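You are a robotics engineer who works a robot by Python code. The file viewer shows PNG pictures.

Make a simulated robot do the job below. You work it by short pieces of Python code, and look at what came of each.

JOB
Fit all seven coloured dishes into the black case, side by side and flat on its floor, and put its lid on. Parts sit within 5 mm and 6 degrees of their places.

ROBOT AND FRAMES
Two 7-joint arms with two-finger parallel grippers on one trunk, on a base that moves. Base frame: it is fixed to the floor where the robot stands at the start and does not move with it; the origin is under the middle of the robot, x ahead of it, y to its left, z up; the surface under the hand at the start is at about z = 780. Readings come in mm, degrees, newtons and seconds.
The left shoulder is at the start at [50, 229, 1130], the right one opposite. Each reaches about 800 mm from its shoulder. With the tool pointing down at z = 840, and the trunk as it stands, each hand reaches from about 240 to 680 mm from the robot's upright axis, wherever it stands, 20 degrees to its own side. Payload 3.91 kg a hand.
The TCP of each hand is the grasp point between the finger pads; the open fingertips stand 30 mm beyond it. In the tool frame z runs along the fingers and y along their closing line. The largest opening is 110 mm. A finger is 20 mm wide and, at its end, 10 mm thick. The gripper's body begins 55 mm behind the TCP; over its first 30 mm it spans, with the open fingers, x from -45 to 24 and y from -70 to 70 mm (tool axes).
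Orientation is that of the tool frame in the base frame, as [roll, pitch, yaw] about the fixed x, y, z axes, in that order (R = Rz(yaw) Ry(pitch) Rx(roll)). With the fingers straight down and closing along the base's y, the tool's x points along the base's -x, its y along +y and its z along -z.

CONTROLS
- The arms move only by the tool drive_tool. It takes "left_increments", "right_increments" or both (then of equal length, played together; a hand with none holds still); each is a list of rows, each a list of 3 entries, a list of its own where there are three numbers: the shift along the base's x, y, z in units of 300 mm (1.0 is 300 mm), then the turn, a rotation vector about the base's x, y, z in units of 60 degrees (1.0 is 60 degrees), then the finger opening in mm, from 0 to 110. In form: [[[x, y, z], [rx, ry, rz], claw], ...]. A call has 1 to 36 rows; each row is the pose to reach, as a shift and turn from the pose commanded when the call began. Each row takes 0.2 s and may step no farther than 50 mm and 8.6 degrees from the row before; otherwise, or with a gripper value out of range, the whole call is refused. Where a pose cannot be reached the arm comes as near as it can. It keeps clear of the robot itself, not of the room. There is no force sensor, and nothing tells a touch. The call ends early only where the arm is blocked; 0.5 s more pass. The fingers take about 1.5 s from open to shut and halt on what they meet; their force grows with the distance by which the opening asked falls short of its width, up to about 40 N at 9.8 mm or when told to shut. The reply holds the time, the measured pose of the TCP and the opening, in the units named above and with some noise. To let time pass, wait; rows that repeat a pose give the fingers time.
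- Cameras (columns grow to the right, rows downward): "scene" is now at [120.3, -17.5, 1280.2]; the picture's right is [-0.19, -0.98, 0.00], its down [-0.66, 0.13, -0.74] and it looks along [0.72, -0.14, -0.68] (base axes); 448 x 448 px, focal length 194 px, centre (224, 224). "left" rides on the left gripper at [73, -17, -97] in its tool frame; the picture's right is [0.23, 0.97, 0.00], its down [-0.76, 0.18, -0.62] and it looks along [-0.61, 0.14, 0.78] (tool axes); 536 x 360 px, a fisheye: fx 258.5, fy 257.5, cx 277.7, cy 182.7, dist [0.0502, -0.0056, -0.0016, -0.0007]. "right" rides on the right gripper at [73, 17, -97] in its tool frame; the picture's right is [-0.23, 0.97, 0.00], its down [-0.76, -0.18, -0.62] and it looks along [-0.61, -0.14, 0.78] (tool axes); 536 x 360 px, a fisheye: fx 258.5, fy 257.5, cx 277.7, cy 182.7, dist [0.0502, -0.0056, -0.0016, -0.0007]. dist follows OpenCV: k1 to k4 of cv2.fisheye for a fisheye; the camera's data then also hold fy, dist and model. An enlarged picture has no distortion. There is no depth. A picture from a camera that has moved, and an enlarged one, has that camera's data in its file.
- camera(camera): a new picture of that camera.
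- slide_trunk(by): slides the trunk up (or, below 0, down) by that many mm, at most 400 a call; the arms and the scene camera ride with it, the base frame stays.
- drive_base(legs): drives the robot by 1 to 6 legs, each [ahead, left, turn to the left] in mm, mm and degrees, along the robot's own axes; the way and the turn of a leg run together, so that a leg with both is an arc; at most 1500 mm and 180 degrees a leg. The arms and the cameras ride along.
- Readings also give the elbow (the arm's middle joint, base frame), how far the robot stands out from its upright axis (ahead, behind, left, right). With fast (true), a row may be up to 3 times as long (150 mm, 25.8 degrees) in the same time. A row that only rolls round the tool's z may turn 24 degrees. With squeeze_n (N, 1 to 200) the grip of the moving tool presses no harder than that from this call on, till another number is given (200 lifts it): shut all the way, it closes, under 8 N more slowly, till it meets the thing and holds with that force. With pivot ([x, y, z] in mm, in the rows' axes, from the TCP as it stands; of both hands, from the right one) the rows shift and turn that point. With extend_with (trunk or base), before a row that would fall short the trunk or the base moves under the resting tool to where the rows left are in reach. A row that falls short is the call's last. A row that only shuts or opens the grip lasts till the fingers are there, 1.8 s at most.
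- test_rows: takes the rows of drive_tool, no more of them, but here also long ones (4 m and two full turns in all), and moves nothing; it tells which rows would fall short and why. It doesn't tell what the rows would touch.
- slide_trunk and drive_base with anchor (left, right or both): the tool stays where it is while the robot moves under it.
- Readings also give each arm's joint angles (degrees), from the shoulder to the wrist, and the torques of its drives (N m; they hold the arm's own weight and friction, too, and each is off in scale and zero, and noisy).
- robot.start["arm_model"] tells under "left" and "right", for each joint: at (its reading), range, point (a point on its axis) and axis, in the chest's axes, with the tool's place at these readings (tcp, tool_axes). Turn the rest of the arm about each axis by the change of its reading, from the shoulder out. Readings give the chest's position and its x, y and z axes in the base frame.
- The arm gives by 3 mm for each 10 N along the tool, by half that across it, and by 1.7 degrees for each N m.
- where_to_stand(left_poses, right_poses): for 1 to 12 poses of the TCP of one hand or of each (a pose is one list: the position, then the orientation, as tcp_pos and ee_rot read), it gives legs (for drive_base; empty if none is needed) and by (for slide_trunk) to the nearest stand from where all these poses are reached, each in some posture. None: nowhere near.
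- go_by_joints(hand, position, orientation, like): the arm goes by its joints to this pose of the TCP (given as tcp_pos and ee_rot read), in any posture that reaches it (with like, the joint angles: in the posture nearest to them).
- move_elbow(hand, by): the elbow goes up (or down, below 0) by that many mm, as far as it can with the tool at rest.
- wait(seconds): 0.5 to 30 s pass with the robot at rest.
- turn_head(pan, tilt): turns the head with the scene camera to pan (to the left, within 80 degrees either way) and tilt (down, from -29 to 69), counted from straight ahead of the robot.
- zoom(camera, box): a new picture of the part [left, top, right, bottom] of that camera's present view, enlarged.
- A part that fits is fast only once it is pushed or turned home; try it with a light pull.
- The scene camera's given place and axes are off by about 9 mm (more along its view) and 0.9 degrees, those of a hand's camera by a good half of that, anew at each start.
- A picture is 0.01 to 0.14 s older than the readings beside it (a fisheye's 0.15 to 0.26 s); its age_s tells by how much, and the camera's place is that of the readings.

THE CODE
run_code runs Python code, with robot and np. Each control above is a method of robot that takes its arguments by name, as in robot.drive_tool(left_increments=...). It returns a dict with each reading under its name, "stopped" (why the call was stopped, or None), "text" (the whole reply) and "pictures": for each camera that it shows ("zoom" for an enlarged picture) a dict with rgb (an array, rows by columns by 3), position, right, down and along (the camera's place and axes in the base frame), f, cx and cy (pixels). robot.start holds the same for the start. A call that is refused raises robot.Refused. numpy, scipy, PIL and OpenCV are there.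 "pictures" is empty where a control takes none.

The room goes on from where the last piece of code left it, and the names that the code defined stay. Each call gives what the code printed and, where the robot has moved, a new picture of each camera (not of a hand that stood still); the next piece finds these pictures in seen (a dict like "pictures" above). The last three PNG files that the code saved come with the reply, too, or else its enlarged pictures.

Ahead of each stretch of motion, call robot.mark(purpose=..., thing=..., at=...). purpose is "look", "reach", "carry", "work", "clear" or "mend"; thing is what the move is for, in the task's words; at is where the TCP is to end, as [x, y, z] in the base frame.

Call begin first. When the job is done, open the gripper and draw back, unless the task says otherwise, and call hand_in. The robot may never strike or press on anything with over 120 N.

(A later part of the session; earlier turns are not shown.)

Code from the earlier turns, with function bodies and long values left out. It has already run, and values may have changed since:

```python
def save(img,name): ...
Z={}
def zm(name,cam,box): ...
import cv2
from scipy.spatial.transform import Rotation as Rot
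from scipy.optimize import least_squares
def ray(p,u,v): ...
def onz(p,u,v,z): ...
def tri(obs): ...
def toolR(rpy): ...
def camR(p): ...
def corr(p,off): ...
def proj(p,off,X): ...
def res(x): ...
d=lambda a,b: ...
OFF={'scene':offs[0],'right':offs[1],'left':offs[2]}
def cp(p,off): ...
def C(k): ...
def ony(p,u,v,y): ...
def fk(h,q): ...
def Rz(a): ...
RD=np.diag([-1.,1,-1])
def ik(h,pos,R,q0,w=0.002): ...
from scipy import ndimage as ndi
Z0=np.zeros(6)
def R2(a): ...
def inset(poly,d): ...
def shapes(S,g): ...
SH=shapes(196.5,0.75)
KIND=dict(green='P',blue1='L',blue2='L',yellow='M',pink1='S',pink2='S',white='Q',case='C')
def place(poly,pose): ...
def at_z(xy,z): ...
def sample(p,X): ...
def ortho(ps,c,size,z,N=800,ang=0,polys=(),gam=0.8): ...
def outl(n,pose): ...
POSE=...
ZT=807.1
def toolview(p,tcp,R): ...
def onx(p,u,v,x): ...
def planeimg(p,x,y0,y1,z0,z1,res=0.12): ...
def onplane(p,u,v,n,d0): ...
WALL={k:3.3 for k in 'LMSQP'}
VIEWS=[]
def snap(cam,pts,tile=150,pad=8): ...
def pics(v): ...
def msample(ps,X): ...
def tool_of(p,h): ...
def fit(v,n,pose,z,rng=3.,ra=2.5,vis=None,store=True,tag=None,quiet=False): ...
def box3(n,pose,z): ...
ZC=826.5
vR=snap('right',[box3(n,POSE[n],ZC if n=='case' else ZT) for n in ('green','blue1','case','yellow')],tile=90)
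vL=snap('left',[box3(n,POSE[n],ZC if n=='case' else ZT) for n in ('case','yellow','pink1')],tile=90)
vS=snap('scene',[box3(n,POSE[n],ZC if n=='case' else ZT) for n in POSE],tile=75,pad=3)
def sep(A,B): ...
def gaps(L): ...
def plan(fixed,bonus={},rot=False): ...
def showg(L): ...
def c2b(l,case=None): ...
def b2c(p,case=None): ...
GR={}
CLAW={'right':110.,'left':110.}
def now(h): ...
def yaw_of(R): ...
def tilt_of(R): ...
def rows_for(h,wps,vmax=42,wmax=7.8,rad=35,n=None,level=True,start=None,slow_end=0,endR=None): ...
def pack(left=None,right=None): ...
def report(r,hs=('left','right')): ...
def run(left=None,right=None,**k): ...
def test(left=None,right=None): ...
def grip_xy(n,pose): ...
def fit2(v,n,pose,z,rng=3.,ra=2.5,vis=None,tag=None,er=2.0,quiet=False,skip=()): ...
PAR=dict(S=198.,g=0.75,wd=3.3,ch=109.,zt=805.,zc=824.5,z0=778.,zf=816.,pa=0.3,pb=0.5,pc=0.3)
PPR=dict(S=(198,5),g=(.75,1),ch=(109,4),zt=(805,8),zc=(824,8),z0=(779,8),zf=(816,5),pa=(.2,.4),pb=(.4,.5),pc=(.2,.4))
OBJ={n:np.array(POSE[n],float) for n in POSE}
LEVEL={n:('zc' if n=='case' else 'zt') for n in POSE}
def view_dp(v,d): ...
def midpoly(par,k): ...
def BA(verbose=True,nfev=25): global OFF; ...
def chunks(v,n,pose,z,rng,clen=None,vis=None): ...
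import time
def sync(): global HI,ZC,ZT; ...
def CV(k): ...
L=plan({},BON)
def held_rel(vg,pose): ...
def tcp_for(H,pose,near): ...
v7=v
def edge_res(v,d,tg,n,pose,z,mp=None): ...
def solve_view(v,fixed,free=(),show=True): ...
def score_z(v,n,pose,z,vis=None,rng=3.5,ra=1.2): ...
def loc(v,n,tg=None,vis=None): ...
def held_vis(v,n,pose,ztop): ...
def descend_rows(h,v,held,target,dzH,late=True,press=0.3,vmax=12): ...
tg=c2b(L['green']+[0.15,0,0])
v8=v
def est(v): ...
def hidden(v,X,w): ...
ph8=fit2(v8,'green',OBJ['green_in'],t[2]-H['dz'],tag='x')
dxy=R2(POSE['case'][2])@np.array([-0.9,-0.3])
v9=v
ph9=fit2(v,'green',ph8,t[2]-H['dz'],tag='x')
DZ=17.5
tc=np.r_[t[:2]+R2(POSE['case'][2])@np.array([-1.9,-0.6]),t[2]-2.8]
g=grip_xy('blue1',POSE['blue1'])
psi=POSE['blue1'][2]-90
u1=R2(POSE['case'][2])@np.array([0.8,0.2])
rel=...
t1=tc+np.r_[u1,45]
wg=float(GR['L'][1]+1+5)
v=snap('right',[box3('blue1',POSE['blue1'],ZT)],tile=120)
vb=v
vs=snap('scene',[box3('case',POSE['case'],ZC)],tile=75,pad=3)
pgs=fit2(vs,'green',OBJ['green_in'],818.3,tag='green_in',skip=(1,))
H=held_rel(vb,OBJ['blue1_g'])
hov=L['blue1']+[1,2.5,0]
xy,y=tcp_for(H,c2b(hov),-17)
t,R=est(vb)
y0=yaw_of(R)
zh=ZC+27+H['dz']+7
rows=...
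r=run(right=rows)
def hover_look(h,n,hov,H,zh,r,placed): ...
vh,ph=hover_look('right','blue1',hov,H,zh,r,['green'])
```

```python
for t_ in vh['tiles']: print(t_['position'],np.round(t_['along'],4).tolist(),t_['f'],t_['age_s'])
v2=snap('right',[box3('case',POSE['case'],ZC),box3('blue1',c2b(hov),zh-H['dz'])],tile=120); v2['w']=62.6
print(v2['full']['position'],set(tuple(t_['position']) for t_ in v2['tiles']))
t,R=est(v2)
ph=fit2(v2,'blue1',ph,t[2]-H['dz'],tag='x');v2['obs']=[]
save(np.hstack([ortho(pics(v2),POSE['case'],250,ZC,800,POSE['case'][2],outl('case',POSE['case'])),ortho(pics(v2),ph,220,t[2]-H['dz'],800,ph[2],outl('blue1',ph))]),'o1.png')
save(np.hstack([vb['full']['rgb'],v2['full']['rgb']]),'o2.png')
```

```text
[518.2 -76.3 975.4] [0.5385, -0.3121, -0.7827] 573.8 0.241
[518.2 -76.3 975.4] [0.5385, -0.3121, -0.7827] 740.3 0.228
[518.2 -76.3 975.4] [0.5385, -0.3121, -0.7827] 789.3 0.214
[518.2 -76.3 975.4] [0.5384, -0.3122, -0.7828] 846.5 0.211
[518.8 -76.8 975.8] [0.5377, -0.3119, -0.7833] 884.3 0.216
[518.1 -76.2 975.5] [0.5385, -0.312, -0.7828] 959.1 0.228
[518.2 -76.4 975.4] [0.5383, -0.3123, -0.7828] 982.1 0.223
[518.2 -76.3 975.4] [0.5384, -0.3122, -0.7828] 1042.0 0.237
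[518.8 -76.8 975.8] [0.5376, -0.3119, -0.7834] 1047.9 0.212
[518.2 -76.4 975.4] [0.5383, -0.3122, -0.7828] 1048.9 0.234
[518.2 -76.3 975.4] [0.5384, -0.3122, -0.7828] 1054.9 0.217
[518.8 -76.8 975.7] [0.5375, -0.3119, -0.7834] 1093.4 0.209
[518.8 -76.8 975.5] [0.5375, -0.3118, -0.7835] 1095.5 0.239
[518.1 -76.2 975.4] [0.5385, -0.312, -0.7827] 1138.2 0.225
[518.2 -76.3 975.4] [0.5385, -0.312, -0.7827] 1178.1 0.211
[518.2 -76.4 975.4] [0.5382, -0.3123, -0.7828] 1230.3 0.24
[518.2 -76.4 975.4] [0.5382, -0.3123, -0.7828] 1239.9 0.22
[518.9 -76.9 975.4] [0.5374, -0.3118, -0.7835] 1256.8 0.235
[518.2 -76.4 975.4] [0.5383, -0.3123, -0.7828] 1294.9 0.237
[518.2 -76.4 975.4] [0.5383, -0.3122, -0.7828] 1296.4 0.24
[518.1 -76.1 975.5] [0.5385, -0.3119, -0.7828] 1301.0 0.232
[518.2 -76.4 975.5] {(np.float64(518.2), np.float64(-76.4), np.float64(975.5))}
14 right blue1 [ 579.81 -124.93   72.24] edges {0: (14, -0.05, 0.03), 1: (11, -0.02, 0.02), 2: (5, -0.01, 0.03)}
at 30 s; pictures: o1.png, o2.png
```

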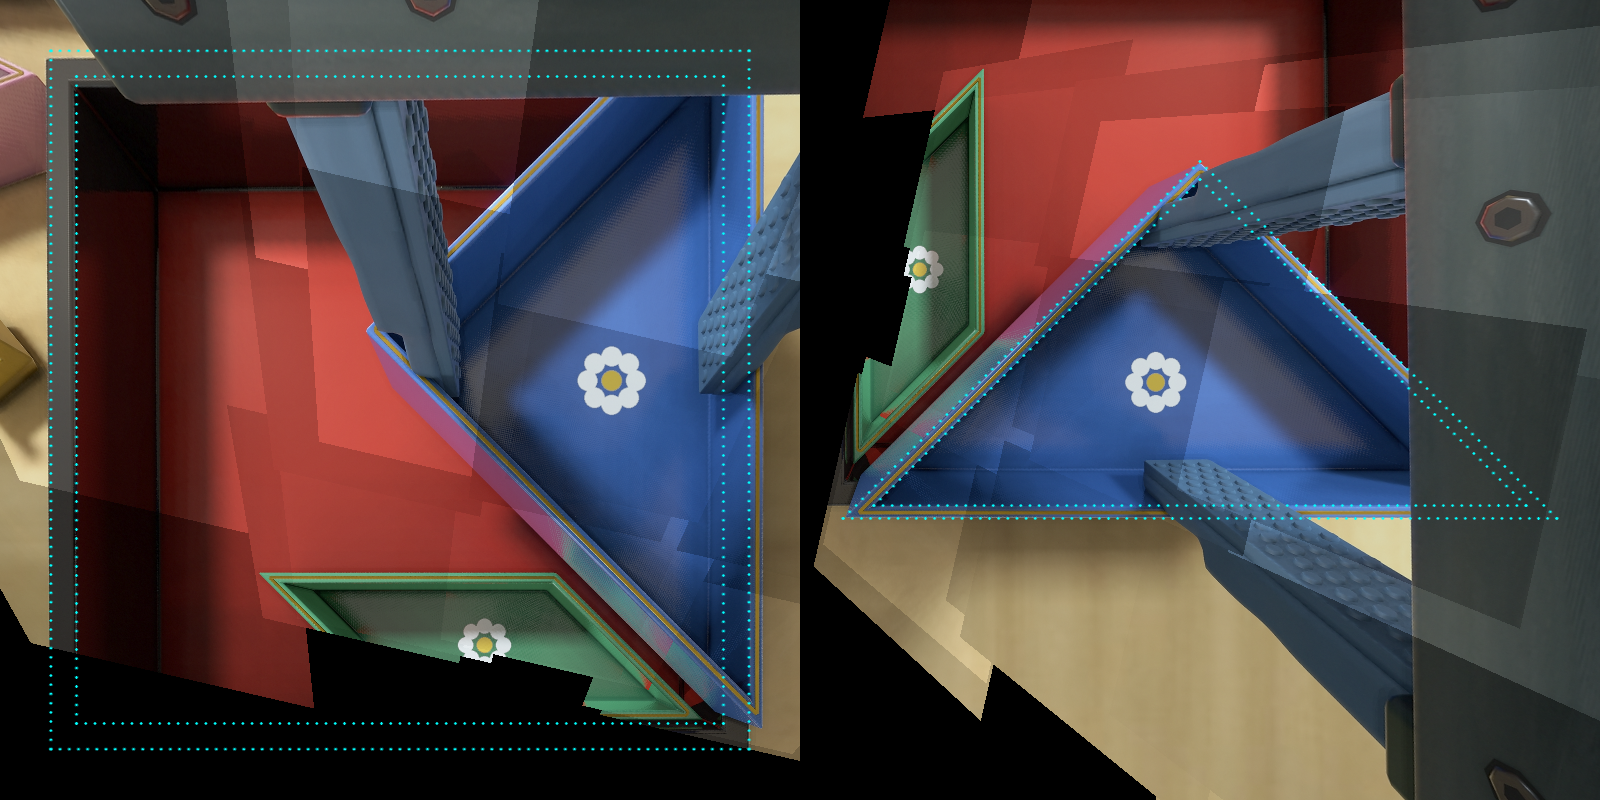

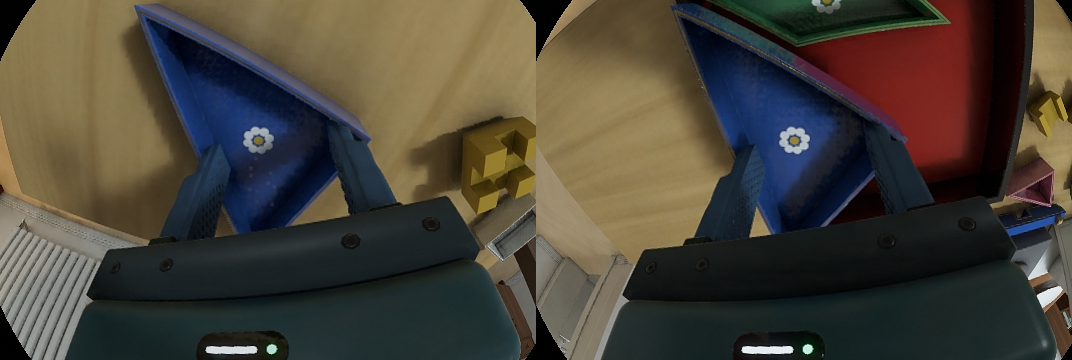

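```python
_snap=snap
def snap(cam,pts,tile=150,pad=8):
    for k in range(4):
        v=_snap(cam,pts,tile,pad)
        P_=np.array([t['position'] for t in v['tiles']]+[v['full']['position']])
        if np.ptp(P_,axis=0).max()<0.15 or k==3: return v
        VIEWS.pop()
_chunks=chunks
import inspect
def chunks(v,n,pose,z,rng,clen=None,vis=None):
    k=KIND[n];w=WALL[k];mid=place(inset(SH[k],w/2),pose);ps=pics(v);out=[]
    dist=np.linalg.norm(v['full']['position']-np.r_[pose[:2],z]); clen=clen or (14 if dist>300 else 8)
    s=np.arange(-rng-w/2-1.5,rng+w/2+1.5,0.1)
    for e in range(len(mid)):
        a,b=mid[e],mid[(e+1)%len(mid)];L=np.linalg.norm(b-a);t=(b-a)/L;nn=np.array([t[1],-t[0]])
        m0=5; nc=max(2,int((L-2*m0)/clen)); ed=np.linspace(m0,L-m0,nc+1)
        for i in range(nc):
            al=np.linspace(ed[i],ed[i+1],14)
            XY=a+al[:,None,None]*t+s[None,:,None]*nn
            c0=a+al.mean()*t
            chk=at_z(np.array([a+al[1]*t,a+al[-2]*t,c0+nn*w/2,c0-nn*w/2]),z)
            if hidden(v,chk,v.get('w')).any(): continue
            if vis is not None and not vis(chk).all(): continue
            best=None
            for p in ps[::-1]:      # one tile per chunk, so that exposure steps make no edges
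                cr=proj(p,Z0,at_z(XY[[0,0,-1,-1],[0,-1,0,-1]],z)); Hh,Ww=p['rgb'].shape[:2]
                if (cr>1).all() and (cr[:,0]<Ww-2).all() and (cr[:,1]<Hh-2).all(): best=[p];break
            col,ok=msample(best or ps,at_z(XY.reshape(-1,2),z))
            ok=ok.reshape(14,len(s))
            if not ok[:,np.abs(s)<w/2+1.5].all(): continue
            pr=np.sqrt(col.reshape(14,len(s),3).mean(0)+4)
            g=np.linalg.norm(ndi.gaussian_filter1d(pr,1.5,axis=0,order=1),axis=1)*10
            g[ndi.binary_dilation(~ok.all(0),iterations=6)]=0
            G=np.sqrt(g+0.02)
            if k=='C': sc=0.7*np.interp(s-4.1,s,G)+1.3*np.interp(s+4.0,s,G)
            else:
                sc=np.interp(s-w/2,s,G)+np.interp(s+w/2,s,G)
                yb=ndi.gaussian_filter1d(pr[:,0]-pr[:,2] if k!='M' else -pr[:,1],1.5)
                rid=np.minimum(yb-np.interp(s-1.0,s,yb),yb-np.interp(s+1.0,s,yb))
                sc=sc+1.5*np.sqrt(np.maximum(rid,0)+0.02)
            out.append(dict(e=e,c=c0,n=nn,s=s,sc=sc,pr=pr,g=g))
    return out
vh['obs']=[]; vh=v2
vh['tiles']=sorted(vh['tiles']+[robot.zoom(camera='right',box=b)['pictures']['zoom'] for b in ([440,140,536,236],[100,0,200,60])],key=lambda t:t['f'])
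Rc=camR(vh['full']); vh['d']=np.r_[Rc.T@np.r_[R2(POSE['case'][2])@[2.4,-0.3],0],0,0,0]; vh['dp']=view_dp(vh,vh['d'])
t,R=est(vh); ph=fit2(vh,'blue1',ph+np.r_[R2(POSE['case'][2])@[2.4,-0.3],0],t[2]-H['dz'],tag='x'); vh['obs']=[]
hv=held_vis(vh,'blue1',ph,t[2]-H['dz'])
fit2(vh,'case',POSE['case'],ZC,rng=0.9,ra=.6,er=1.5,vis=hv)
fit2(vh,'green',OBJ['green_in'],PAR['zf'],rng=2,ra=1.5,er=1.2,vis=hv,tag='green_in')
fit2(vh,'pink1',POSE['pink1'],ZT,rng=2,ra=1.5,er=1.2,vis=hv)
for vv in (v7,v8,v9): fit2(vv,'case',POSE['case'],ZC,rng=0.6,ra=.5,er=1.0,vis=held_vis(v7,'green',c2b([-73.88,-24.34,0]),859) if vv is v7 else None)
for vv in (vR,vL,vS,vs): fit2(vv,'case',POSE['case'],ZC,rng=0.6,ra=.5,er=1.0)
t_=time.time();BA(verbose=False);print(time.time()-t_);sync()
for vv in VIEWS:
    if vv['obs']: print(vv['id'],vv['cam'],vv['d'])
print(b2c(OBJ['green_in']))
solve_view(vh,['case','green_in','pink1'])
t,R=est(vh); ph=fit2(vh,'blue1',ph,t[2]-H['dz'],tag='x'); vh['obs']=[o for o in vh['obs'] if o[0]!='x'];print(b2c(ph))
save(np.hstack([ortho(pics(vh),POSE['case'],250,ZC,800,POSE['case'][2],outl('case',POSE['case'])),ortho(pics(vh),POSE['case'],250,PAR['zf'],800,POSE['case'][2],outl('green',OBJ['green_in']))]),'o1.png')
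```

```text
14 right blue1 [ 582.01 -125.94   72.24] edges {0: (14, -0.05, 0.02), 1: (11, -0.01, 0.03), 2: (5, -0.05, 0.03)}
14 right case [598.87 -63.15 -17.36] edges {0: (17, -0.0, 0.1), 1: (1, 1.01, 0.0), 3: (1, 0.15, 0.0)}
14 right green [519.37 -65.13 -17.82] edges {0: (6, 0.02, 0.03), 1: (10, 0.0, 0.05), 2: (1, 0.66, 0.0), 3: (2, 0.04, 0.02)}
14 right pink1 [778.87  69.35 137.24] edges {0: (3, -0.09, 0.05), 1: (5, -0.05, 0.02), 2: (3, -0.01, 0.02)}
7 right case [598.27 -63.55 -17.62] edges {0: (2, -0.05, 0.02), 1: (9, 0.03, 0.08), 2: (16, 0.06, 0.15), 3: (22, 0.01, 0.03)}
8 right case [598.27 -63.65 -17.62] edges {1: (11, -0.0, 0.08), 2: (6, -0.03, 0.02), 3: (11, -0.01, 0.05)}
10 right case [598.27 -63.55 -17.62] edges {1: (11, -0.03, 0.09), 2: (6, -0.04, 0.03), 3: (11, 0.01, 0.06)}
0 right case [598.27 -63.65 -17.68] edges {0: (3, 0.05, 0.06), 1: (9, -0.03, 0.17), 2: (14, 0.09, 0.11), 3: (5, -0.01, 0.04)}
1 left case [598.27 -63.55 -17.62] edges {0: (14, 0.02, 0.04), 1: (14, -0.08, 0.11), 2: (14, 0.05, 0.05), 3: (5, -0.14, 0.06)}
2 scene case [598.47 -63.55 -17.68] edges {0: (13, 0.04, 0.08), 1: (14, 0.56, 0.26), 2: (14, -0.02, 0.1), 3: (14, -0.07, 0.1)}
12 scene case [598.27 -63.55 -17.62] edges {0: (13, 0.01, 0.07), 1: (10, -0.08, 0.49), 2: (14, -0.01, 0.09), 3: (14, -0.06, 0.14)}
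cost 57.446576266793414 915 {'scene': array([  5.85,   1.24, -11.35,  -0.68,   0.73,   0.15]), 'right': array([ 2.29,  1.85, -5.04,  0.32, -0.46,  0.2 ]), 'left': array([ 2.66, -1.19,  6.83, -0.25,  0.09,  0.2 ])}
{'S': (200.48, 0.78), 'g': (0.97, 0.09), 'ch': (109.14, 0.24), 'zt': (807.82, 0.74), 'zc': (826.95, 0.69), 'z0': (780.91, 1.0), 'zf': (819.34, 0.74), 'pa': (0.41, 0.11), 'pb': (0.71, 0.14), 'pc': (0.14, 0.39)}
27.776731967926025
0 right [-0.18 -0.46  0.51  0.05 -0.05  0.1 ]
1 left [ 2.4  -0.1  -0.33  0.   -0.01 -0.05]
2 scene [-0.03 -0.1   0.17 -0.01  0.01  0.02]
3 right [ 0.16  0.74 -1.68 -0.06  0.18 -0.15]
4 scene [-0.03 -0.1   0.13 -0.01  0.    0.01]
5 right [-0.    0.02 -0.03  0.02 -0.01 -0.01]
7 right [ 0.03 -0.4   1.41 -0.1  -0.1  -0.35]
8 right [-0.1   0.53  0.07  0.01 -0.05  0.1 ]
10 right [ 0.13  0.4  -0.01  0.04 -0.02  0.05]
11 right [ 0.   -0.46  0.59  0.03  0.01  0.01]
12 scene [ 0.09  0.21 -0.36  0.01  0.   -0.02]
14 right [0.46 1.12 1.08 0.02 0.05 0.15]
[-74.6 -25.   -0.2]
view 14 d [0.46 1.12 1.08 0.02 0.05 0.15] tcp [ 584.49 -114.42  878.29] yaw -17.15 tilt [ 0.14 -0.  ]
   case [597.72 -62.59 -17.54] {0: (17, 0.07), 1: (1, -0.01), 3: (1, 0.27)}
   green_in [519.05 -63.94 -17.75] {0: (6, -0.0), 1: (10, 0.01), 2: (1, -0.09), 3: (2, -0.04)}
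   pink1 [778.59  69.75 137.09] {0: (3, 0.05), 1: (5, -0.03), 2: (3, -0.07)}
14 right blue1 [ 581.41 -125.34   72.06] edges {0: (14, -0.04, 0.03), 1: (11, -0.14, 0.09), 2: (5, -0.11, 0.03)}
[  3.36 -64.75  89.6 ]
at 32 s; pictures: o1.png
```

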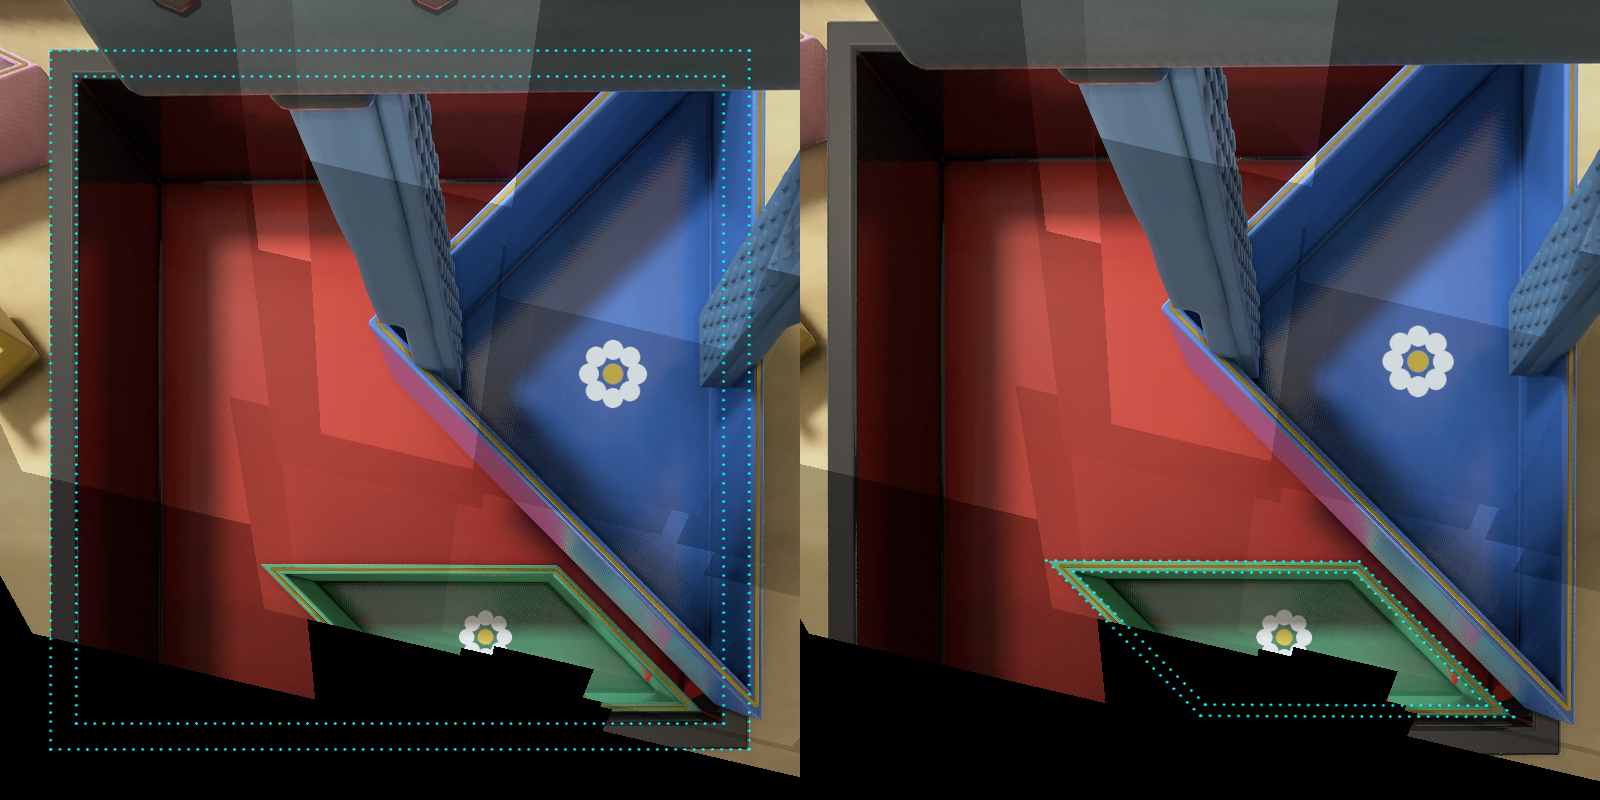

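```python
FIX={'green':b2c(OBJ['green_in'])}
L=plan(FIX);showg(L)
BON={('blue1','right'):0.9,('blue1','near'):0.6,('blue1','far'):0.6,('green','blue1'):0.6,('yellow','near'):0.9,('yellow','left'):0.9,('yellow','green'):0.6,('blue2','far'):0.7,('blue2','blue1'):0.5,('blue2','right'):.6,('blue2','left'):.6}
L=plan(FIX,BON);showg(L);print(L)
def descend_rows(h,v,held,target,dzH,press=0.4,mid=None,vmax=11):
    t,R=est(v);y=yaw_of(R); da=target[2]-held[2]; da-=90*np.round(da/90)
    xy=target[:2]+R2(da)@(t[:2]-held[:2]); z=PAR['zf']+dzH-press; w=CLAW[h]
    if mid is None: wps=[[*xy,t[2]-3.5,y+da,w],[*xy,z,y+da,w]]
    else: wps=[[*(t[:2]*mid+xy*(1-mid)),t[2]-12,y+da,w],[*xy,z+14,y+da,w],[*xy,z,y+da,w]]
    return rows_for(h,wps,vmax=vmax,level=False,start=(t,R),rad=3,slow_end=2),np.r_[xy,z]
t,R=est(vb);print(t,H)
H=held_rel(vb,OBJ['blue1_g']);print(H)
tg=c2b(L['blue1'])
rows,end=descend_rows('right',vh,ph,tg,H['dz'],mid=0.5)
for r_ in rows: print(np.array(r_[0])*300,np.array(r_[1])*60)
```

```text
{'green-near': 2.1, 'green-right': 3.1, 'green-blue1': 1.8, 'green-yellow': 2.0, 'green-white': 3.0, 'green-pink2': 1.6, 'blue1-far': 2.8, 'blue1-near': 3.2, 'blue1-right': 1.4, 'blue1-blue2': 1.6, 'blue1-white': 2.4, 'blue1-pink2': 1.8, 'blue2-far': 1.5, 'blue2-left': 3.6, 'blue2-right': 2.4, 'blue2-pink1': 1.9, 'blue2-white': 1.9, 'blue2-pink2': 2.1, 'yellow-near': 1.9, 'yellow-left': 1.9, 'yellow-pink1': 3.6, 'yellow-white': 2.1, 'yellow-pink2': 3.1, 'pink1-far': 2.2, 'pink1-left': 1.7, 'pink1-white': 1.7, 'white-left': 2.0, 'white-pink2': 1.7}
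{'green-near': 2.1, 'green-right': 3.1, 'green-blue1': 2.5, 'green-yellow': 2.3, 'green-white': 2.8, 'green-pink2': 1.7, 'blue1-far': 2.2, 'blue1-near': 3.8, 'blue1-right': 0.9, 'blue1-blue2': 1.5, 'blue1-white': 2.4, 'blue1-pink2': 2.0, 'blue2-far': 1.1, 'blue2-left': 4.1, 'blue2-right': 1.9, 'blue2-pink1': 2.3, 'blue2-white': 2.5, 'blue2-pink2': 2.1, 'yellow-near': 1.6, 'yellow-left': 1.6, 'yellow-pink1': 3.9, 'yellow-white': 2.5, 'yellow-pink2': 4.1, 'pink1-far': 2.1, 'pink1-left': 1.9, 'pink1-white': 1.9, 'white-left': 2.2, 'white-pink2': 1.8}
{'green': array([-74.6, -25. ,  -0.2]), 'blue1': array([  0.82, -67.68,  90.  ]), 'blue2': array([ 67.5 ,  -1.09, 180.  ]), 'yellow': array([-66.99,  66.99, 135.  ]), 'pink1': array([ 50.98,  83.4 , 270.  ]), 'white': array([ 0.63, 50.01, 45.  ]), 'pink2': array([-32.6 ,  -0.43,   0.  ])}
[ 610.83 -339.14  826.56] {'xy': array([  0.18, -11.39]), 'a': np.float64(89.47464917767441), 'dz': np.float64(18.49534778095449)}
{'xy': array([  0.3 , -11.42]), 'a': np.float64(89.47200432931659), 'dz': np.float64(18.74035426799003)}
[-0.54 -0.32 -3.84] [0.   0.   0.13]
[ -1.61  -0.95 -11.53] [0.   0.   0.37]
[ -2.76  -1.63 -21.18] [0.  0.  0.4]
[ -3.38  -2.   -28.93] [0.  0.  0.4]
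[ -3.38  -2.   -34.77] [0.  0.  0.4]
[ -3.38  -2.   -38.66] [0.  0.  0.4]
[ -3.38  -2.   -40.61] [0.  0.  0.4]
at 32 s; pictures: none, as the robot has not moved
```

```python
robot.mark(purpose='carry',thing='blue dish',at=[*map(float,end)])
r=run(right=rows)
def down_look(h,n,tg,H,r,placed,extra=()):
    v=snap(h,[box3('case',POSE['case'],ZC),box3(n,tg,PAR['zf'])],tile=120); v['w']=r[h+'_gripper_width']
    hv=held_vis(v,n,tg,PAR['zf']); v['hv']=hv
    t,R=est(v); Rc=camR(v['full']); v['d']=np.r_[Rc.T@(end-t),0,0,0]; v['dp']=view_dp(v,v['d'])
    fit2(v,'case',POSE['case'],ZC,rng=1.2,ra=.6,er=1.5,vis=hv)
    for m in placed: fit2(v,m,OBJ[m+'_in'],PAR['zf'],rng=1.2,ra=.6,er=1.2,vis=hv,tag=m+'_in')
    OBJ[n+'_in']=fit2(v,n,tg,PAR['zf'],tag=n+'_in');LEVEL[n+'_in']='zf'
    solve_view(v,['case']+[m+'_in' for m in placed],[n+'_in'])
    print('in case',b2c(OBJ[n+'_in']),'aim',b2c(tg),'tcp aim',end)
    ol=sum([outl(m,OBJ[m+'_in']) for m in list(placed)+[n]],[])
    save(np.hstack([ortho(pics(v),POSE['case'],250,ZC,800,POSE['case'][2],outl('case',POSE['case'])),ortho(pics(v),POSE['case'],250,PAR['zf'],800,POSE['case'][2],ol)]),'o1.png')
    return v
vd=down_look('right','blue1',tg,H,r,['green'])
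```

```text
t 33.6 stopped None
right tcp [ 579.86 -116.89  839.62] yaw -16.75 tilt [0.08 0.38] | read [579.9, -118.5, 840.0] [180.0, -0.3, 163.3] w 63.1 q [78.5, 17.3, -87.8, 58.9, -98.5, 83.4, -121.4] tq [13.78, 0.53, 4.64, 0.24, -0.22, 0.33, -0.12]
15 right case [598.42 -61.69 -17.5 ] edges {0: (13, -2.06, 0.87), 1: (5, -0.02, 0.02), 2: (10, -0.04, 0.14), 3: (1, 0.35, 0.0)}
15 right green [518.65 -63.74 -17.47] edges {0: (6, -0.01, 0.05), 1: (10, -0.12, 0.14), 2: (6, -1.33, 0.05), 3: (2, -0.44, 0.02)}
15 right blue1 [ 577.7  -127.37   72.46] edges {0: (14, 0.03, 0.05), 1: (11, -0.33, 0.13), 2: (5, -0.12, 0.11)}
view 15 d [ 1.4   0.38  1.25  0.36 -0.13 -0.19] tcp [ 581.56 -116.23  838.86] yaw -16.70 tilt [0.07 0.82]
   case [597.72 -62.59 -17.54] {0: (13, 0.05), 1: (5, -0.08), 2: (10, -0.46), 3: (1, 0.87)}
   green_in [519.05 -63.94 -17.75] {0: (6, 0.15), 1: (10, -0.26), 2: (6, -0.23), 3: (2, -0.13)}
   blue1_in [ 578.26 -127.43   72.66] {0: (14, 0.07), 1: (11, 0.19), 2: (5, 0.31)}
in case [  0.99 -67.69  90.21] aim [  0.82 -67.68  90.  ] tcp aim [ 581.1  -116.43  837.68]
at 34 s; pictures: scene, right, o1.png
```

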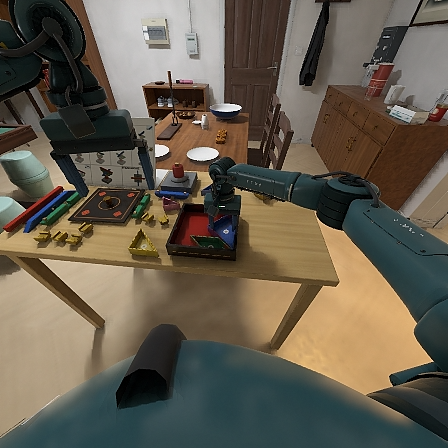

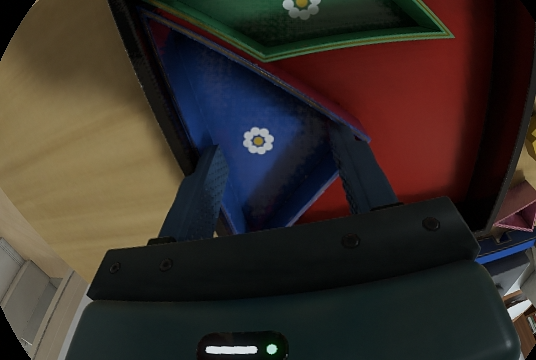

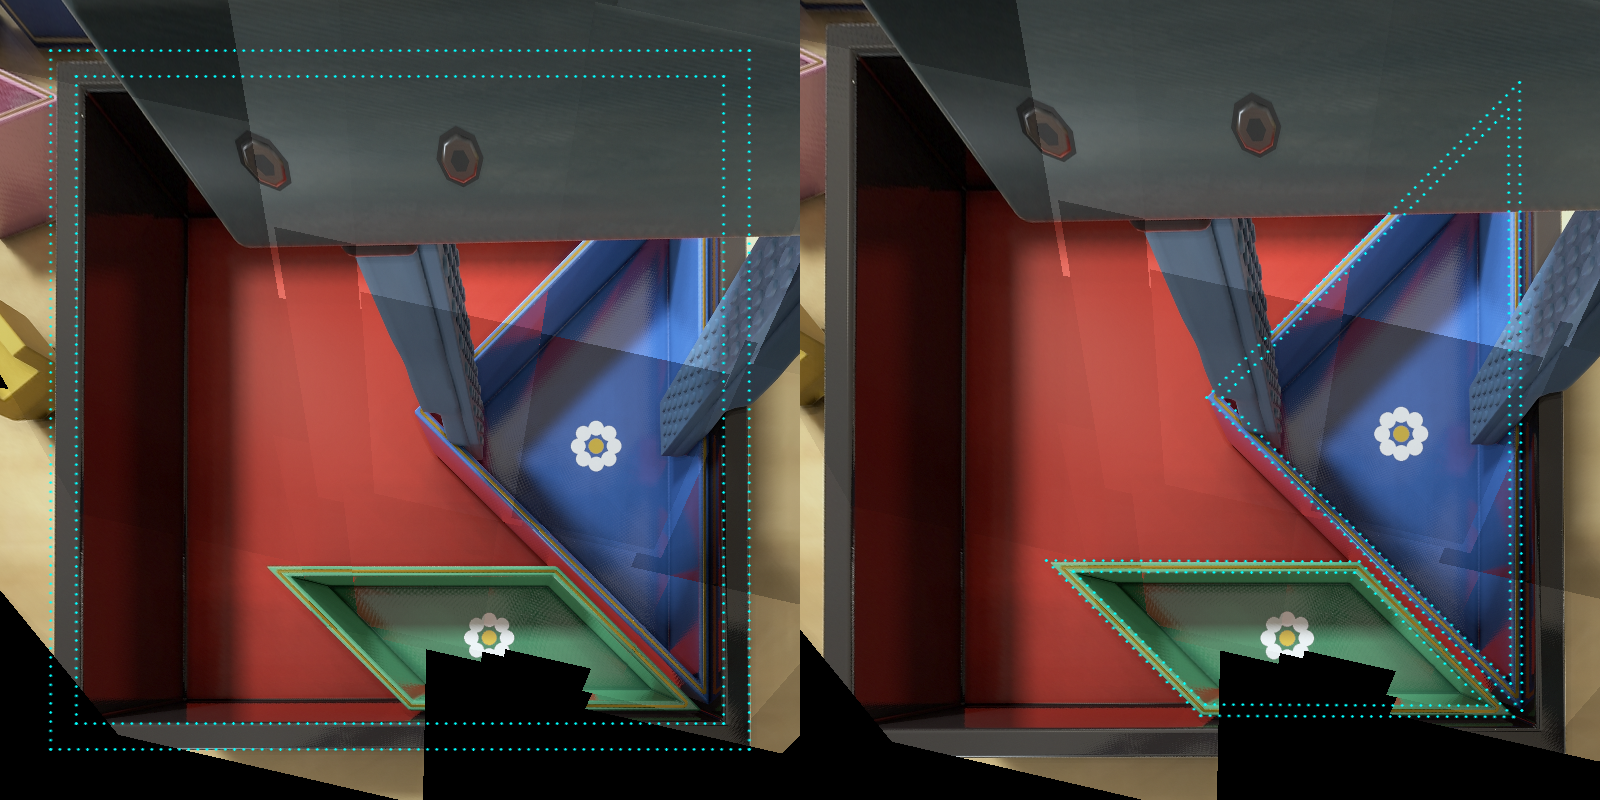

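```python
def relook(v,n,placed,H,guess,table=()):
    hv=held_vis(v,n,guess,est(v)[0][2]-H['dz']); v['obs']=[]
    loc(v,'case',vis=hv)
    for it in range(2):
        fit2(v,'case',POSE['case'],ZC,rng=0.6,ra=.4,er=1.2,vis=hv,quiet=True)
        for m in placed: fit2(v,m,OBJ[m+'_in'],PAR['zf'],rng=1.2,ra=.6,er=1.2,vis=hv,tag=m+'_in',quiet=True)
        for m in table: fit2(v,m,OBJ[m],ZT,rng=1.5,ra=.8,er=1.2,vis=hv,quiet=True)
        solve_view(v,['case']+[m+'_in' for m in placed]+list(table),show=it)
    t,R=est(v); ph=fit2(v,n,guess,t[2]-H['dz'],tag='x',quiet=True)
    def f(x): return np.r_[edge_res(v,v['d'],'x',n,x[:3],x[3])[1],(x[3]-t[2]+H['dz'])/0.4]
    s=least_squares(f,np.r_[ph,t[2]-H['dz']],loss='soft_l1'); ph=s.x[:3]; e,_,E=edge_res(v,v['d'],'x',n,ph,s.x[3])
    v['held']=[o for o in v['obs'] if o[0]=='x'][0];v['obs']=[o for o in v['obs'] if o[0]!='x']
    print('HELD',n,'case frame',b2c(ph),'rim z %.2f (by grip %.2f)'%(s.x[3],t[2]-H['dz']),{int(k):(int((E==k).sum()),round(float(np.median(e[E==k])),2),round(float(e[E==k].std()),2)) for k in set(E)})
    ol=sum([outl(m,OBJ[m+'_in']) for m in placed],[])+([] if s.x[3]>830 else outl(n,ph))
    save(np.hstack([ortho(pics(v),POSE['case'],250,ZC,800,POSE['case'][2],outl('case',POSE['case'])),ortho(pics(v),POSE['case'],250,PAR['zf'],800,POSE['case'][2],ol)]),'o1.png')
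    return ph,s.x[3]
vd['d']=np.zeros(6);vd['dp']=np.zeros(6)
pd_,zd=relook(vd,'blue1',['green'],H,tg)
vs=snap('scene',[box3('case',POSE['case'],ZC)],tile=75,pad=3)
save(np.hstack([t_['rgb'] for t_ in vs['tiles']]),'o2.png')
save(np.hstack([robot.zoom(camera='right',box=b)['pictures']['zoom']['rgb'] for b in ([110,0,200,70],[150,110,240,200])]),'o3.png')
```

```text
view 15 d [ 1.    0.82  0.43  0.14 -0.01  0.02] tcp [ 581.21 -116.49  839.78] yaw -16.79 tilt [0.15 0.51]
   case [597.72 -62.59 -17.54] {0: (16, -0.0), 1: (6, 0.07), 2: (7, -0.02), 3: (1, 0.06)}
view 15 d [ 1.23  0.91  0.23 -0.   -0.12  0.03] tcp [ 581.28 -116.26  839.99] yaw -16.86 tilt [0.01 0.42]
   case [597.72 -62.59 -17.54] {0: (22, 0.05), 1: (5, -0.02), 2: (12, -0.16), 3: (1, -0.62)}
   green_in [519.05 -63.94 -17.75] {0: (6, 0.09), 1: (10, -0.04), 2: (6, 0.0), 3: (2, 0.09)}
HELD blue1 case frame [  0.78 -67.57  89.84] rim z 821.16 (by grip 821.25) {0: (14, -0.01, 0.07), 1: (11, 0.03, 0.08), 2: (5, -0.03, 0.13)}
at 36 s; pictures: o1.png, o2.png, o3.png
```

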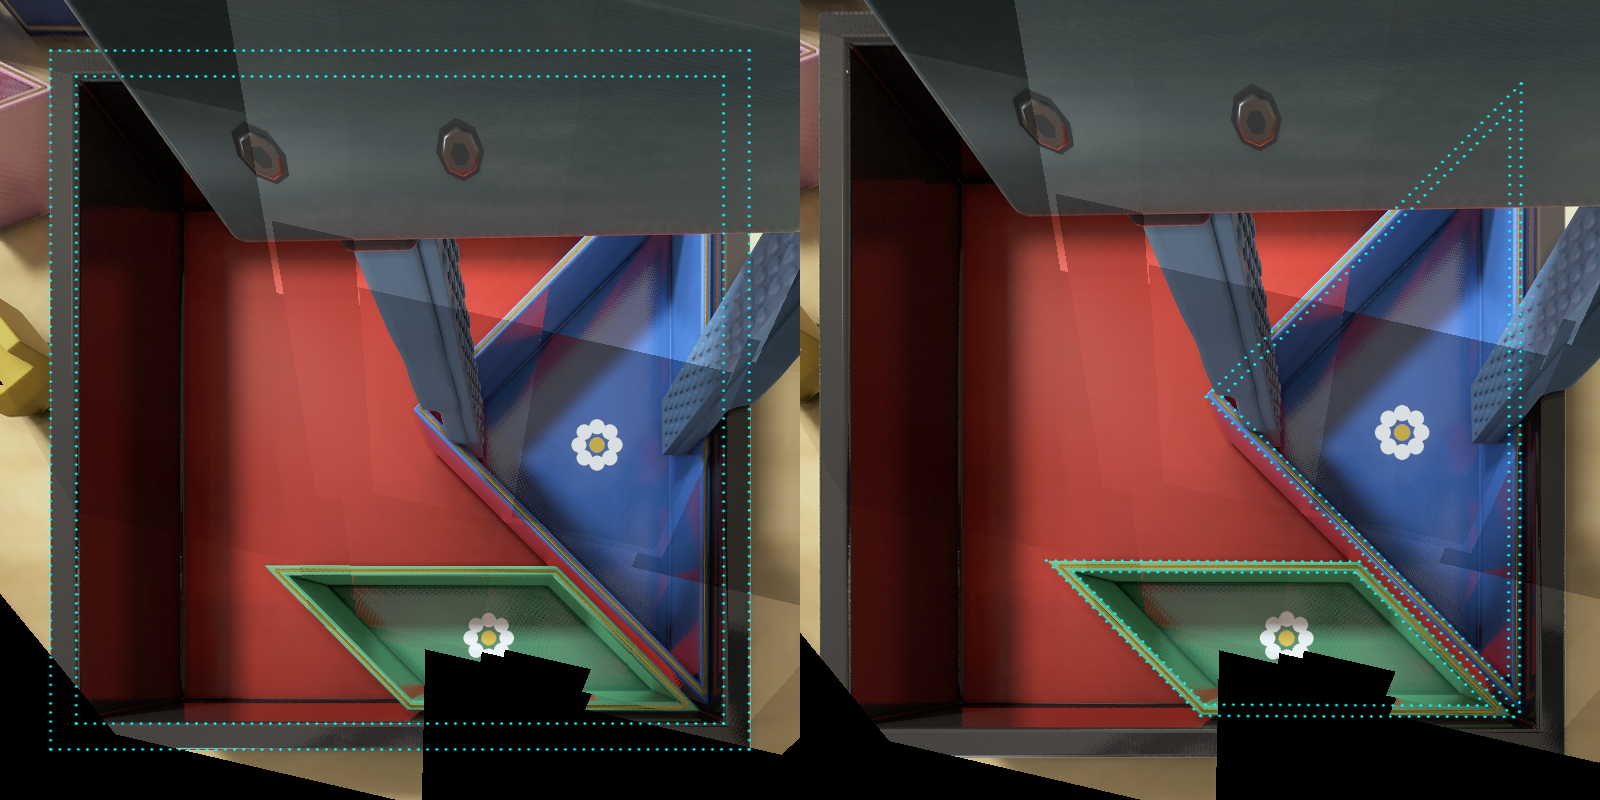

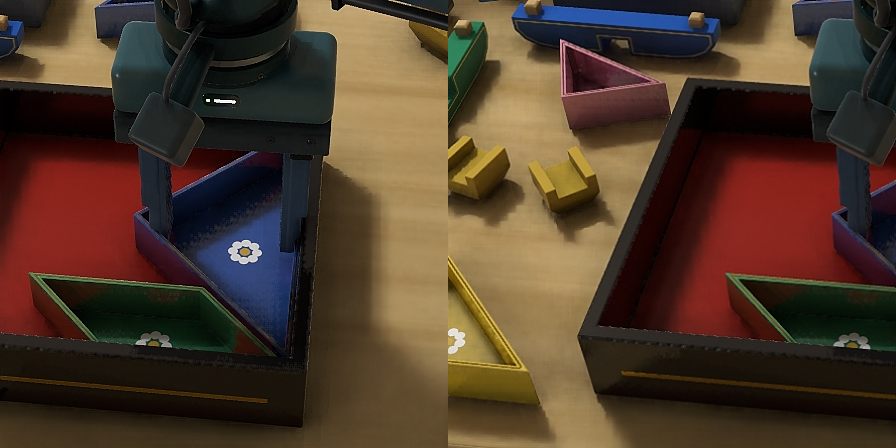

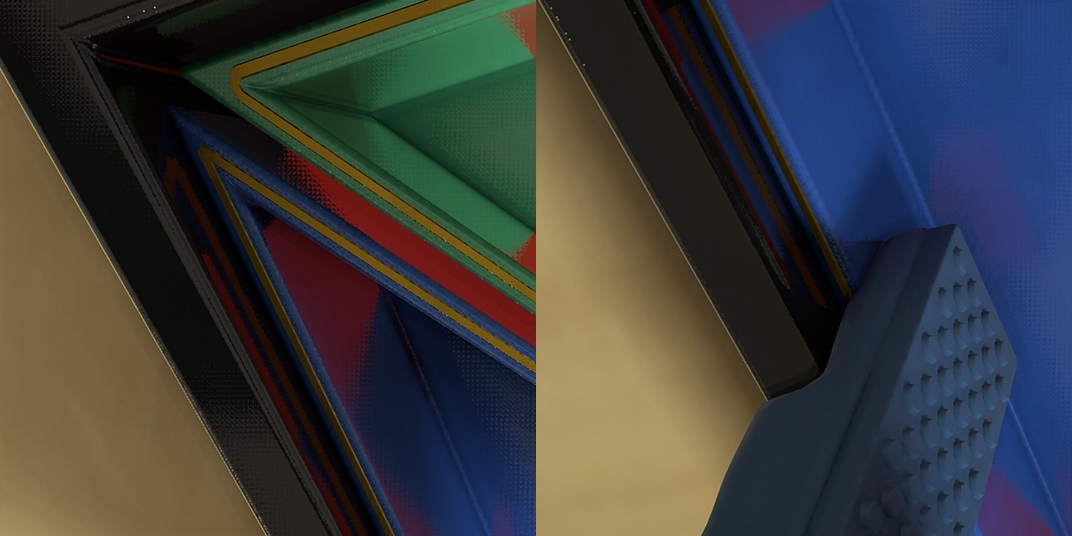

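```python
def fit6(obs,n,pose,z,wt=None):
    """obs: list of (view, edge observations); pose, height and tilt of a rim"""
    mp=midpoly(PAR,KIND[n]);T=np.roll(mp,-1,0)-mp;N=np.c_[T[:,1],-T[:,0]]/np.linalg.norm(T,axis=1)[:,None]
    def f(x):
        Rw=Rot.from_rotvec(np.radians(np.r_[R2(POSE['case'][2])@x[4:6],0])).as_matrix()@Rz(x[2]);c=np.r_[x[:2],x[3]];r=[]
        for v,ob in obs:
            E=np.array([e for e,_ in ob]);Q=np.array([q for _,q in ob]);o,R=corr(v['full'],OFF[v['cam']]+v['dp'])
            D=Q@R.T@Rw;oo=Rw.T@(o-c);t=-oo[2]/D[:,2];X=(oo+D*t[:,None])[:,:2];r.append(((X-mp[E])*N[E]).sum(1)/(0.03+t*0.0003))
        return np.concatenate(r+[x[4:6]/3])
    s=least_squares(f,np.r_[pose,z,0,0],loss='soft_l1');sd=np.sqrt(np.diag(np.linalg.inv(s.jac.T@s.jac)));x=s.x
    Rw=Rot.from_rotvec(np.radians(np.r_[R2(POSE['case'][2])@x[4:6],0])).as_matrix()@Rz(x[2])
    print(n,'case',b2c(x[:3]),'z %.2f'%x[3],'tilt about u,v',x[4:6],'sd',sd,'corner z',(at_z(SH[KIND[n]],0)@Rw.T)[:,2]+x[3],'cost %.1f'%s.cost); return x
getob=lambda v,tg:[o for o in v['obs'] if o[0]==tg][0][2]
fit6([(vd,vd['held'][2])],'blue1',pd_,zd)
fit6([(vb,getob(vb,'blue1_g'))],'blue1',OBJ['blue1_g'],ZT)
fit6([(vd,getob(vd,'green_in'))],'green',OBJ['green_in'],819.3)
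vs['d']=VIEWS[12]['d'].copy();vs['dp']=vs['d'].copy(); loc(vs,'case')
fit2(vs,'green',OBJ['green_in'],PAR['zf'],tag='green_in',skip=(1,))
fit6([(vd,getob(vd,'green_in')),(vh,getob(vh,'green_in')),(vs,getob(vs,'green_in'))],'green',OBJ['green_in'],819.3)
fit2(vs,'blue1',pd_,zd,tag='x',rng=1,ra=.5)
fit6([(vd,vd['held'][2]),(vs,getob(vs,'x'))],'blue1',pd_,zd); vs['obs']=[o for o in vs['obs'] if o[0]!='x']
```

```text
blue1 case [  0.76 -67.68  90.01] z 821.01 tilt about u,v [-0.11 -0.54] sd [1.18 0.45 0.66 0.16 2.67 1.29] corner z [820.89 820.14 822.  ] cost 5.5
blue1 case [  86.31 -266.36   34.15] z 807.77 tilt about u,v [ 0.03 -0.73] sd [0.87 0.62 0.58 0.11 0.35 2.44] corner z [808.48 806.77 808.07] cost 0.8
green case [-74.67 -25.26  -0.23] z 819.50 tilt about u,v [0.37 0.32] sd [0.06 0.08 0.03 0.08 0.26 0.47] corner z [819.17 819.2  819.83 819.79] cost 1.4
view 16 d [ 0.14 -0.02 -0.17 -0.02 -0.01  0.02] tcp [ 110.13  -21.42 1284.48] yaw 0.00 tilt [0. 0.]
   case [597.72 -62.59 -17.54] {0: (14, -0.05), 1: (10, 0.14), 2: (13, -0.09), 3: (10, -0.05)}
16 scene green [519.05 -63.74 -17.63] edges {0: (3, -0.02, 0.05), 2: (3, -0.06, 0.04), 3: (5, -0.17, 0.1)}
green case [-74.62 -25.08  -0.22] z 819.41 tilt about u,v [0.08 0.34] sd [0.04 0.05 0.02 0.07 0.17 0.31] corner z [819.46 819.23 819.36 819.58] cost 11.8
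16 scene blue1 [ 576.99 -127.06   72.44] edges {0: (8, 0.02, 0.15), 1: (10, 0.6, 0.12), 2: (6, 0.22, 0.11)}
blue1 case [  0.46 -68.    90.25] z 820.83 tilt about u,v [ 0.64 -1.1 ] sd [0.1  0.04 0.06 0.08 0.26 0.12] corner z [821.55 818.59 822.35] cost 33.1
at 36 s; pictures: none, as the robot has not moved
```

```python
save(np.hstack([Z['R_legs']['rgb'],cv2.resize(v7['full']['rgb'][:,:268],(399,536))]),'o1.png')
p=cp(v7['full'],OFF['right']+v7['dp'])
for nm,(u,vv),y in [('Lthigh front',(60,165),110),('Lthigh front',(30,190),110),('Lknee',(108,90),110),('Rthigh',(120,225),-110),('Rthigh',(95,245),-110),('Rknee',(190,165),-110),('pelvis',(55,250),0),('pelvis',(65,290),0),('waist',(60,310),0)]:
    print(nm,ony(p,u,vv,y))
# how near to the table does the stand finder go?
for pos in ([873,-165,825],[930,-190,825],[980,-200,825],[1000,0,825],[1050,150,825]):
    for h in ('right','left'):
        r=robot.where_to_stand(**{h+'_poses':[pos+[180,0,180]]}); lg=r.get('legs')
        if lg: 
            x,y=lg[0][:2]; print(h,pos,lg,r.get('by'),'u,v',R2(17.54)@[x,y])
        else: print(h,pos,r['text'])
```

```text
Lthigh front [-1046.75   110.    -136.03]
Lthigh front [-683.3  110.   340.3]
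Lknee [ 17.9  110.   284.85]
Rthigh [ 194.04 -110.    729.63]
Rthigh [ 112.95 -110.    745.3 ]
Rknee [ 342.13 -110.    672.9 ]
pelvis [560.4    0.   975.66]
pelvis [560.83   0.   975.88]
waist [560.86   0.   975.93]
right [873, -165, 825] [[300.0, 150.0, 0.0], [0.0, 0.0, 15.0]] -100.0 u,v [240.85 233.44]
left [873, -165, 825] [[225.0, 0.0, 0.0], [0.0, 0.0, -60.0]] -100.0 u,v [214.54  67.81]
right [930, -190, 825] [[225.0, -75.0, 0.0], [0.0, 0.0, 60.0]] -100.0 u,v [237.14  -3.7 ]
left [930, -190, 825] [[525.0, -750.0, 0.0]] -100.0 u,v [ 726.62 -556.91]
right [980, -200, 825] [[225.0, -75.0, 0.0], [0.0, 0.0, 60.0]] -100.0 u,v [237.14  -3.7 ]
left [980, -200, 825] [[675.0, -825.0, 0.0]] 0.0 u,v [ 892.25 -583.22]
right [1000, 0, 825] [[300.0, 225.0, 0.0], [0.0, 0.0, 60.0]] -100.0 u,v [218.24 304.95]
left [1000, 0, 825] [[300.0, 225.0, 0.0], [0.0, 0.0, -90.0]] -100.0 u,v [218.24 304.95]
right [1050, 150, 825] [[300.0, 225.0, 0.0], [0.0, 0.0, 60.0]] -100.0 u,v [218.24 304.95]
left [1050, 150, 825] [[300.0, 225.0, 0.0], [0.0, 0.0, -90.0]] -100.0 u,v [218.24 304.95]
at 36 s; pictures: scene, o1.png
```

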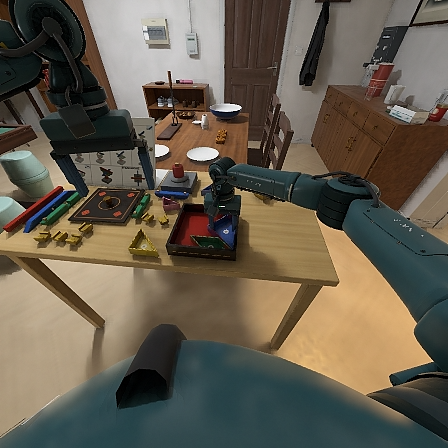

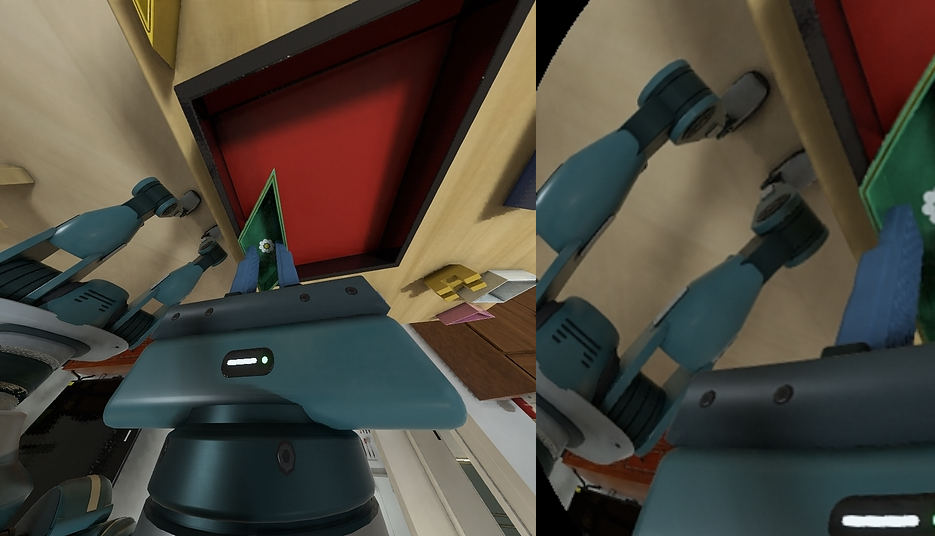

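```python
def task_poses():
    T={}
    for n,h,ps,pl in (('blue2','right',-49.4,-107.5),('pink2','right',-6.3,-107.5),('white','right',-30.6,-62.5),('pink1','left',47,162.5)):
        T[n+' pick']=(h,np.r_[grip_xy(n,POSE[n]),824],ps);T[n+' up']=(h,np.r_[grip_xy(n,POSE[n]),885],ps)
        T[n+' put']=(h,np.r_[grip_xy(n,c2b(L[n])),835],pl)
    T['lid pick']=('left',np.array([836,311,835.]),72.5);T['lid put']=('left',np.array([597.7,-62.6,880.]),72.5)
    return T
def evalstand(u,v,hd,by,keys=None,show=True):
    xy=R2(-17.54)@[u,v];out={}
    for k,(h,p,ps) in task_poses().items():
        if keys and not any(k.startswith(s) for s in keys): continue
        pc=Rz(-hd)@(p-np.r_[xy,1129+by]);q0=np.array([75,25,-85,60,-98,85,-130.+(-(ps-hd) if h=='right' else ps-hd)])
        qq,e=ik(h,pc,Rz(ps-hd)@RD,q0);out[k]=(qq,e)
        if show: print('  ',k,np.round(qq).astype(int),round(e,1))
    return out
for st in ((235,20,15,-100),(235,20,15,0),(235,60,20,-60)):
    print(st,R2(-17.54)@st[:2]);evalstand(*st)
for st in ((235,60,-8,-100),(235,150,-5,-100),(235,150,-5,0)):
    print(st,R2(-17.54)@st[:2]);evalstand(*st,keys=['lid','pink1'])
```

```text
(235, 20, 15, -100) [230.1  -51.75]
   blue2 pick [ 84  37 -82  65 -96  92 -88] 0.0
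   blue2 up [ 90  37 -80  65 -94  99 -88] 0.0
   blue2 put [ 82  41 -82 115 -94  95  16] 0.0
   pink2 pick [  89   68  -91   55  -90   87 -170] 7.1
   pink2 up [  99   67  -95   55  -90   94 -170] 8.0
   pink2 put [ 82  35 -83 127 -94  96  34] 0.0
   white pick [  83   59  -80   58  -95   91 -136] 0.0
   white up [  90   59  -79   58  -96   99 -136] 0.0
   white put [ 83  28 -83 113 -94  96 -18] 0.0
   pink1 pick [ 85  -2 -84  51 -97  92 -96] 0.0
   pink1 up [ 91  -2 -82  50 -94  97 -96] 0.0
   pink1 put [ 84   3 -84  82 -96  95  46] 0.0
   lid pick [  88    0  -72    8 -108   88 -116] 12.6
   lid put [ 89  -3 -82  92 -91  99 -27] 0.0
(235, 20, 15, 0) [230.1  -51.75]
   blue2 pick [ 75  35 -85  60 -99  81 -90] 0.0
   blue2 up [ 81  37 -83  64 -97  88 -88] 0.0
   blue2 put [  72   40  -88  112 -107   86   14] 0.0
   pink2 pick [  73   65  -87   51  -90   75 -170] 10.7
   pink2 up [  82   67  -89   54  -90   82 -170] 7.8
   pink2 put [  69   35  -89  123 -111   90   31] 0.0
   white pick [  72   56  -82   53  -94   79 -138] 0.0
   white up [  79   59  -81   57  -94   86 -136] 0.0
   white put [  71   28  -89  110 -108   89  -21] 0.0
   pink1 pick [  76   -4  -88   44 -102   83  -99] 0.0
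   pink1 up [ 82  -2 -86  49 -99  88 -97] 0.0
   pink1 put [  74    2  -89   78 -105   87   44] 0.0
   lid pick [  81    0  -96    8  -86   76 -115] 18.5
   lid put [  77   -3  -88   91 -103   93  -29] 0.0
(235, 60, 20, -60) [242.16 -13.61]
   blue2 pick [ 79  53 -82  77 -96  87 -87] 0.0
   blue2 up [ 84  53 -80  78 -94  95 -86] 0.0
   blue2 put [ 76  56 -84 125 -99  90  16] 0.0
   pink2 pick [  81   80  -90   60  -90   80 -170] 17.5
   pink2 up [ 102   81 -104   61  -90   87 -170] 17.4
   pink2 put [  75   49  -85  137 -101   93   35] 0.0
   white pick [  76   72  -81   63  -92   84 -139] 0.0
   white up [  83   73  -79   64  -94   93 -139] 0.0
   white put [  77   42  -85  125 -100   93  -16] 0.0
   pink1 pick [  82  -15  -86   40 -100   88  -98] 0.0
   pink1 up [ 88 -14 -83  41 -97  93 -98] 0.0
   pink1 put [  80   -9  -86   74 -101   92   45] 0.0
   lid pick [  85   -8  -79    8 -102   83 -112] 14.9
   lid put [ 84 -15 -84  85 -97  97 -29] 0.0
(235, 60, -8, -100) [242.16 -13.61]
   pink1 pick [ 83  33 -82  86 -96  93 -73] 0.0
   pink1 up [ 89  33 -80  86 -92  99 -73] 0.0
   pink1 put [ 83  28 -83 105 -95  96  67] 0.0
   lid pick [ 84  54 -81  70 -95  93 -84] 0.0
   lid put [ 89  17 -81 109 -88  99  -7] 0.0
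(235, 150, -5, -100) [269.28  72.2 ]
   pink1 pick [ 84  17 -83  80 -97  94 -65] 0.0
   pink1 up [ 89  17 -81  80 -92  99 -65] 0.0
   pink1 put [ 84   9 -84  94 -96  96  72] 0.0
   lid pick [ 84  45 -81  79 -95  94 -69] 0.0
   lid put [ 89  -3 -82  94 -90  99  -5] 0.0
(235, 150, -5, 0) [269.28  72.2 ]
   pink1 pick [  75   16  -88   76 -104   84  -67] 0.0
   pink1 up [  80   17  -85   79 -100   90  -66] 0.0
   pink1 put [  73    9  -89   91 -107   89   70] 0.0
   lid pick [ 75  43 -85  75 -99  82 -71] 0.0
   lid put [  76   -3  -88   94 -104   94   -7] 0.0
at 36 s; pictures: none, as the robot has not moved
```

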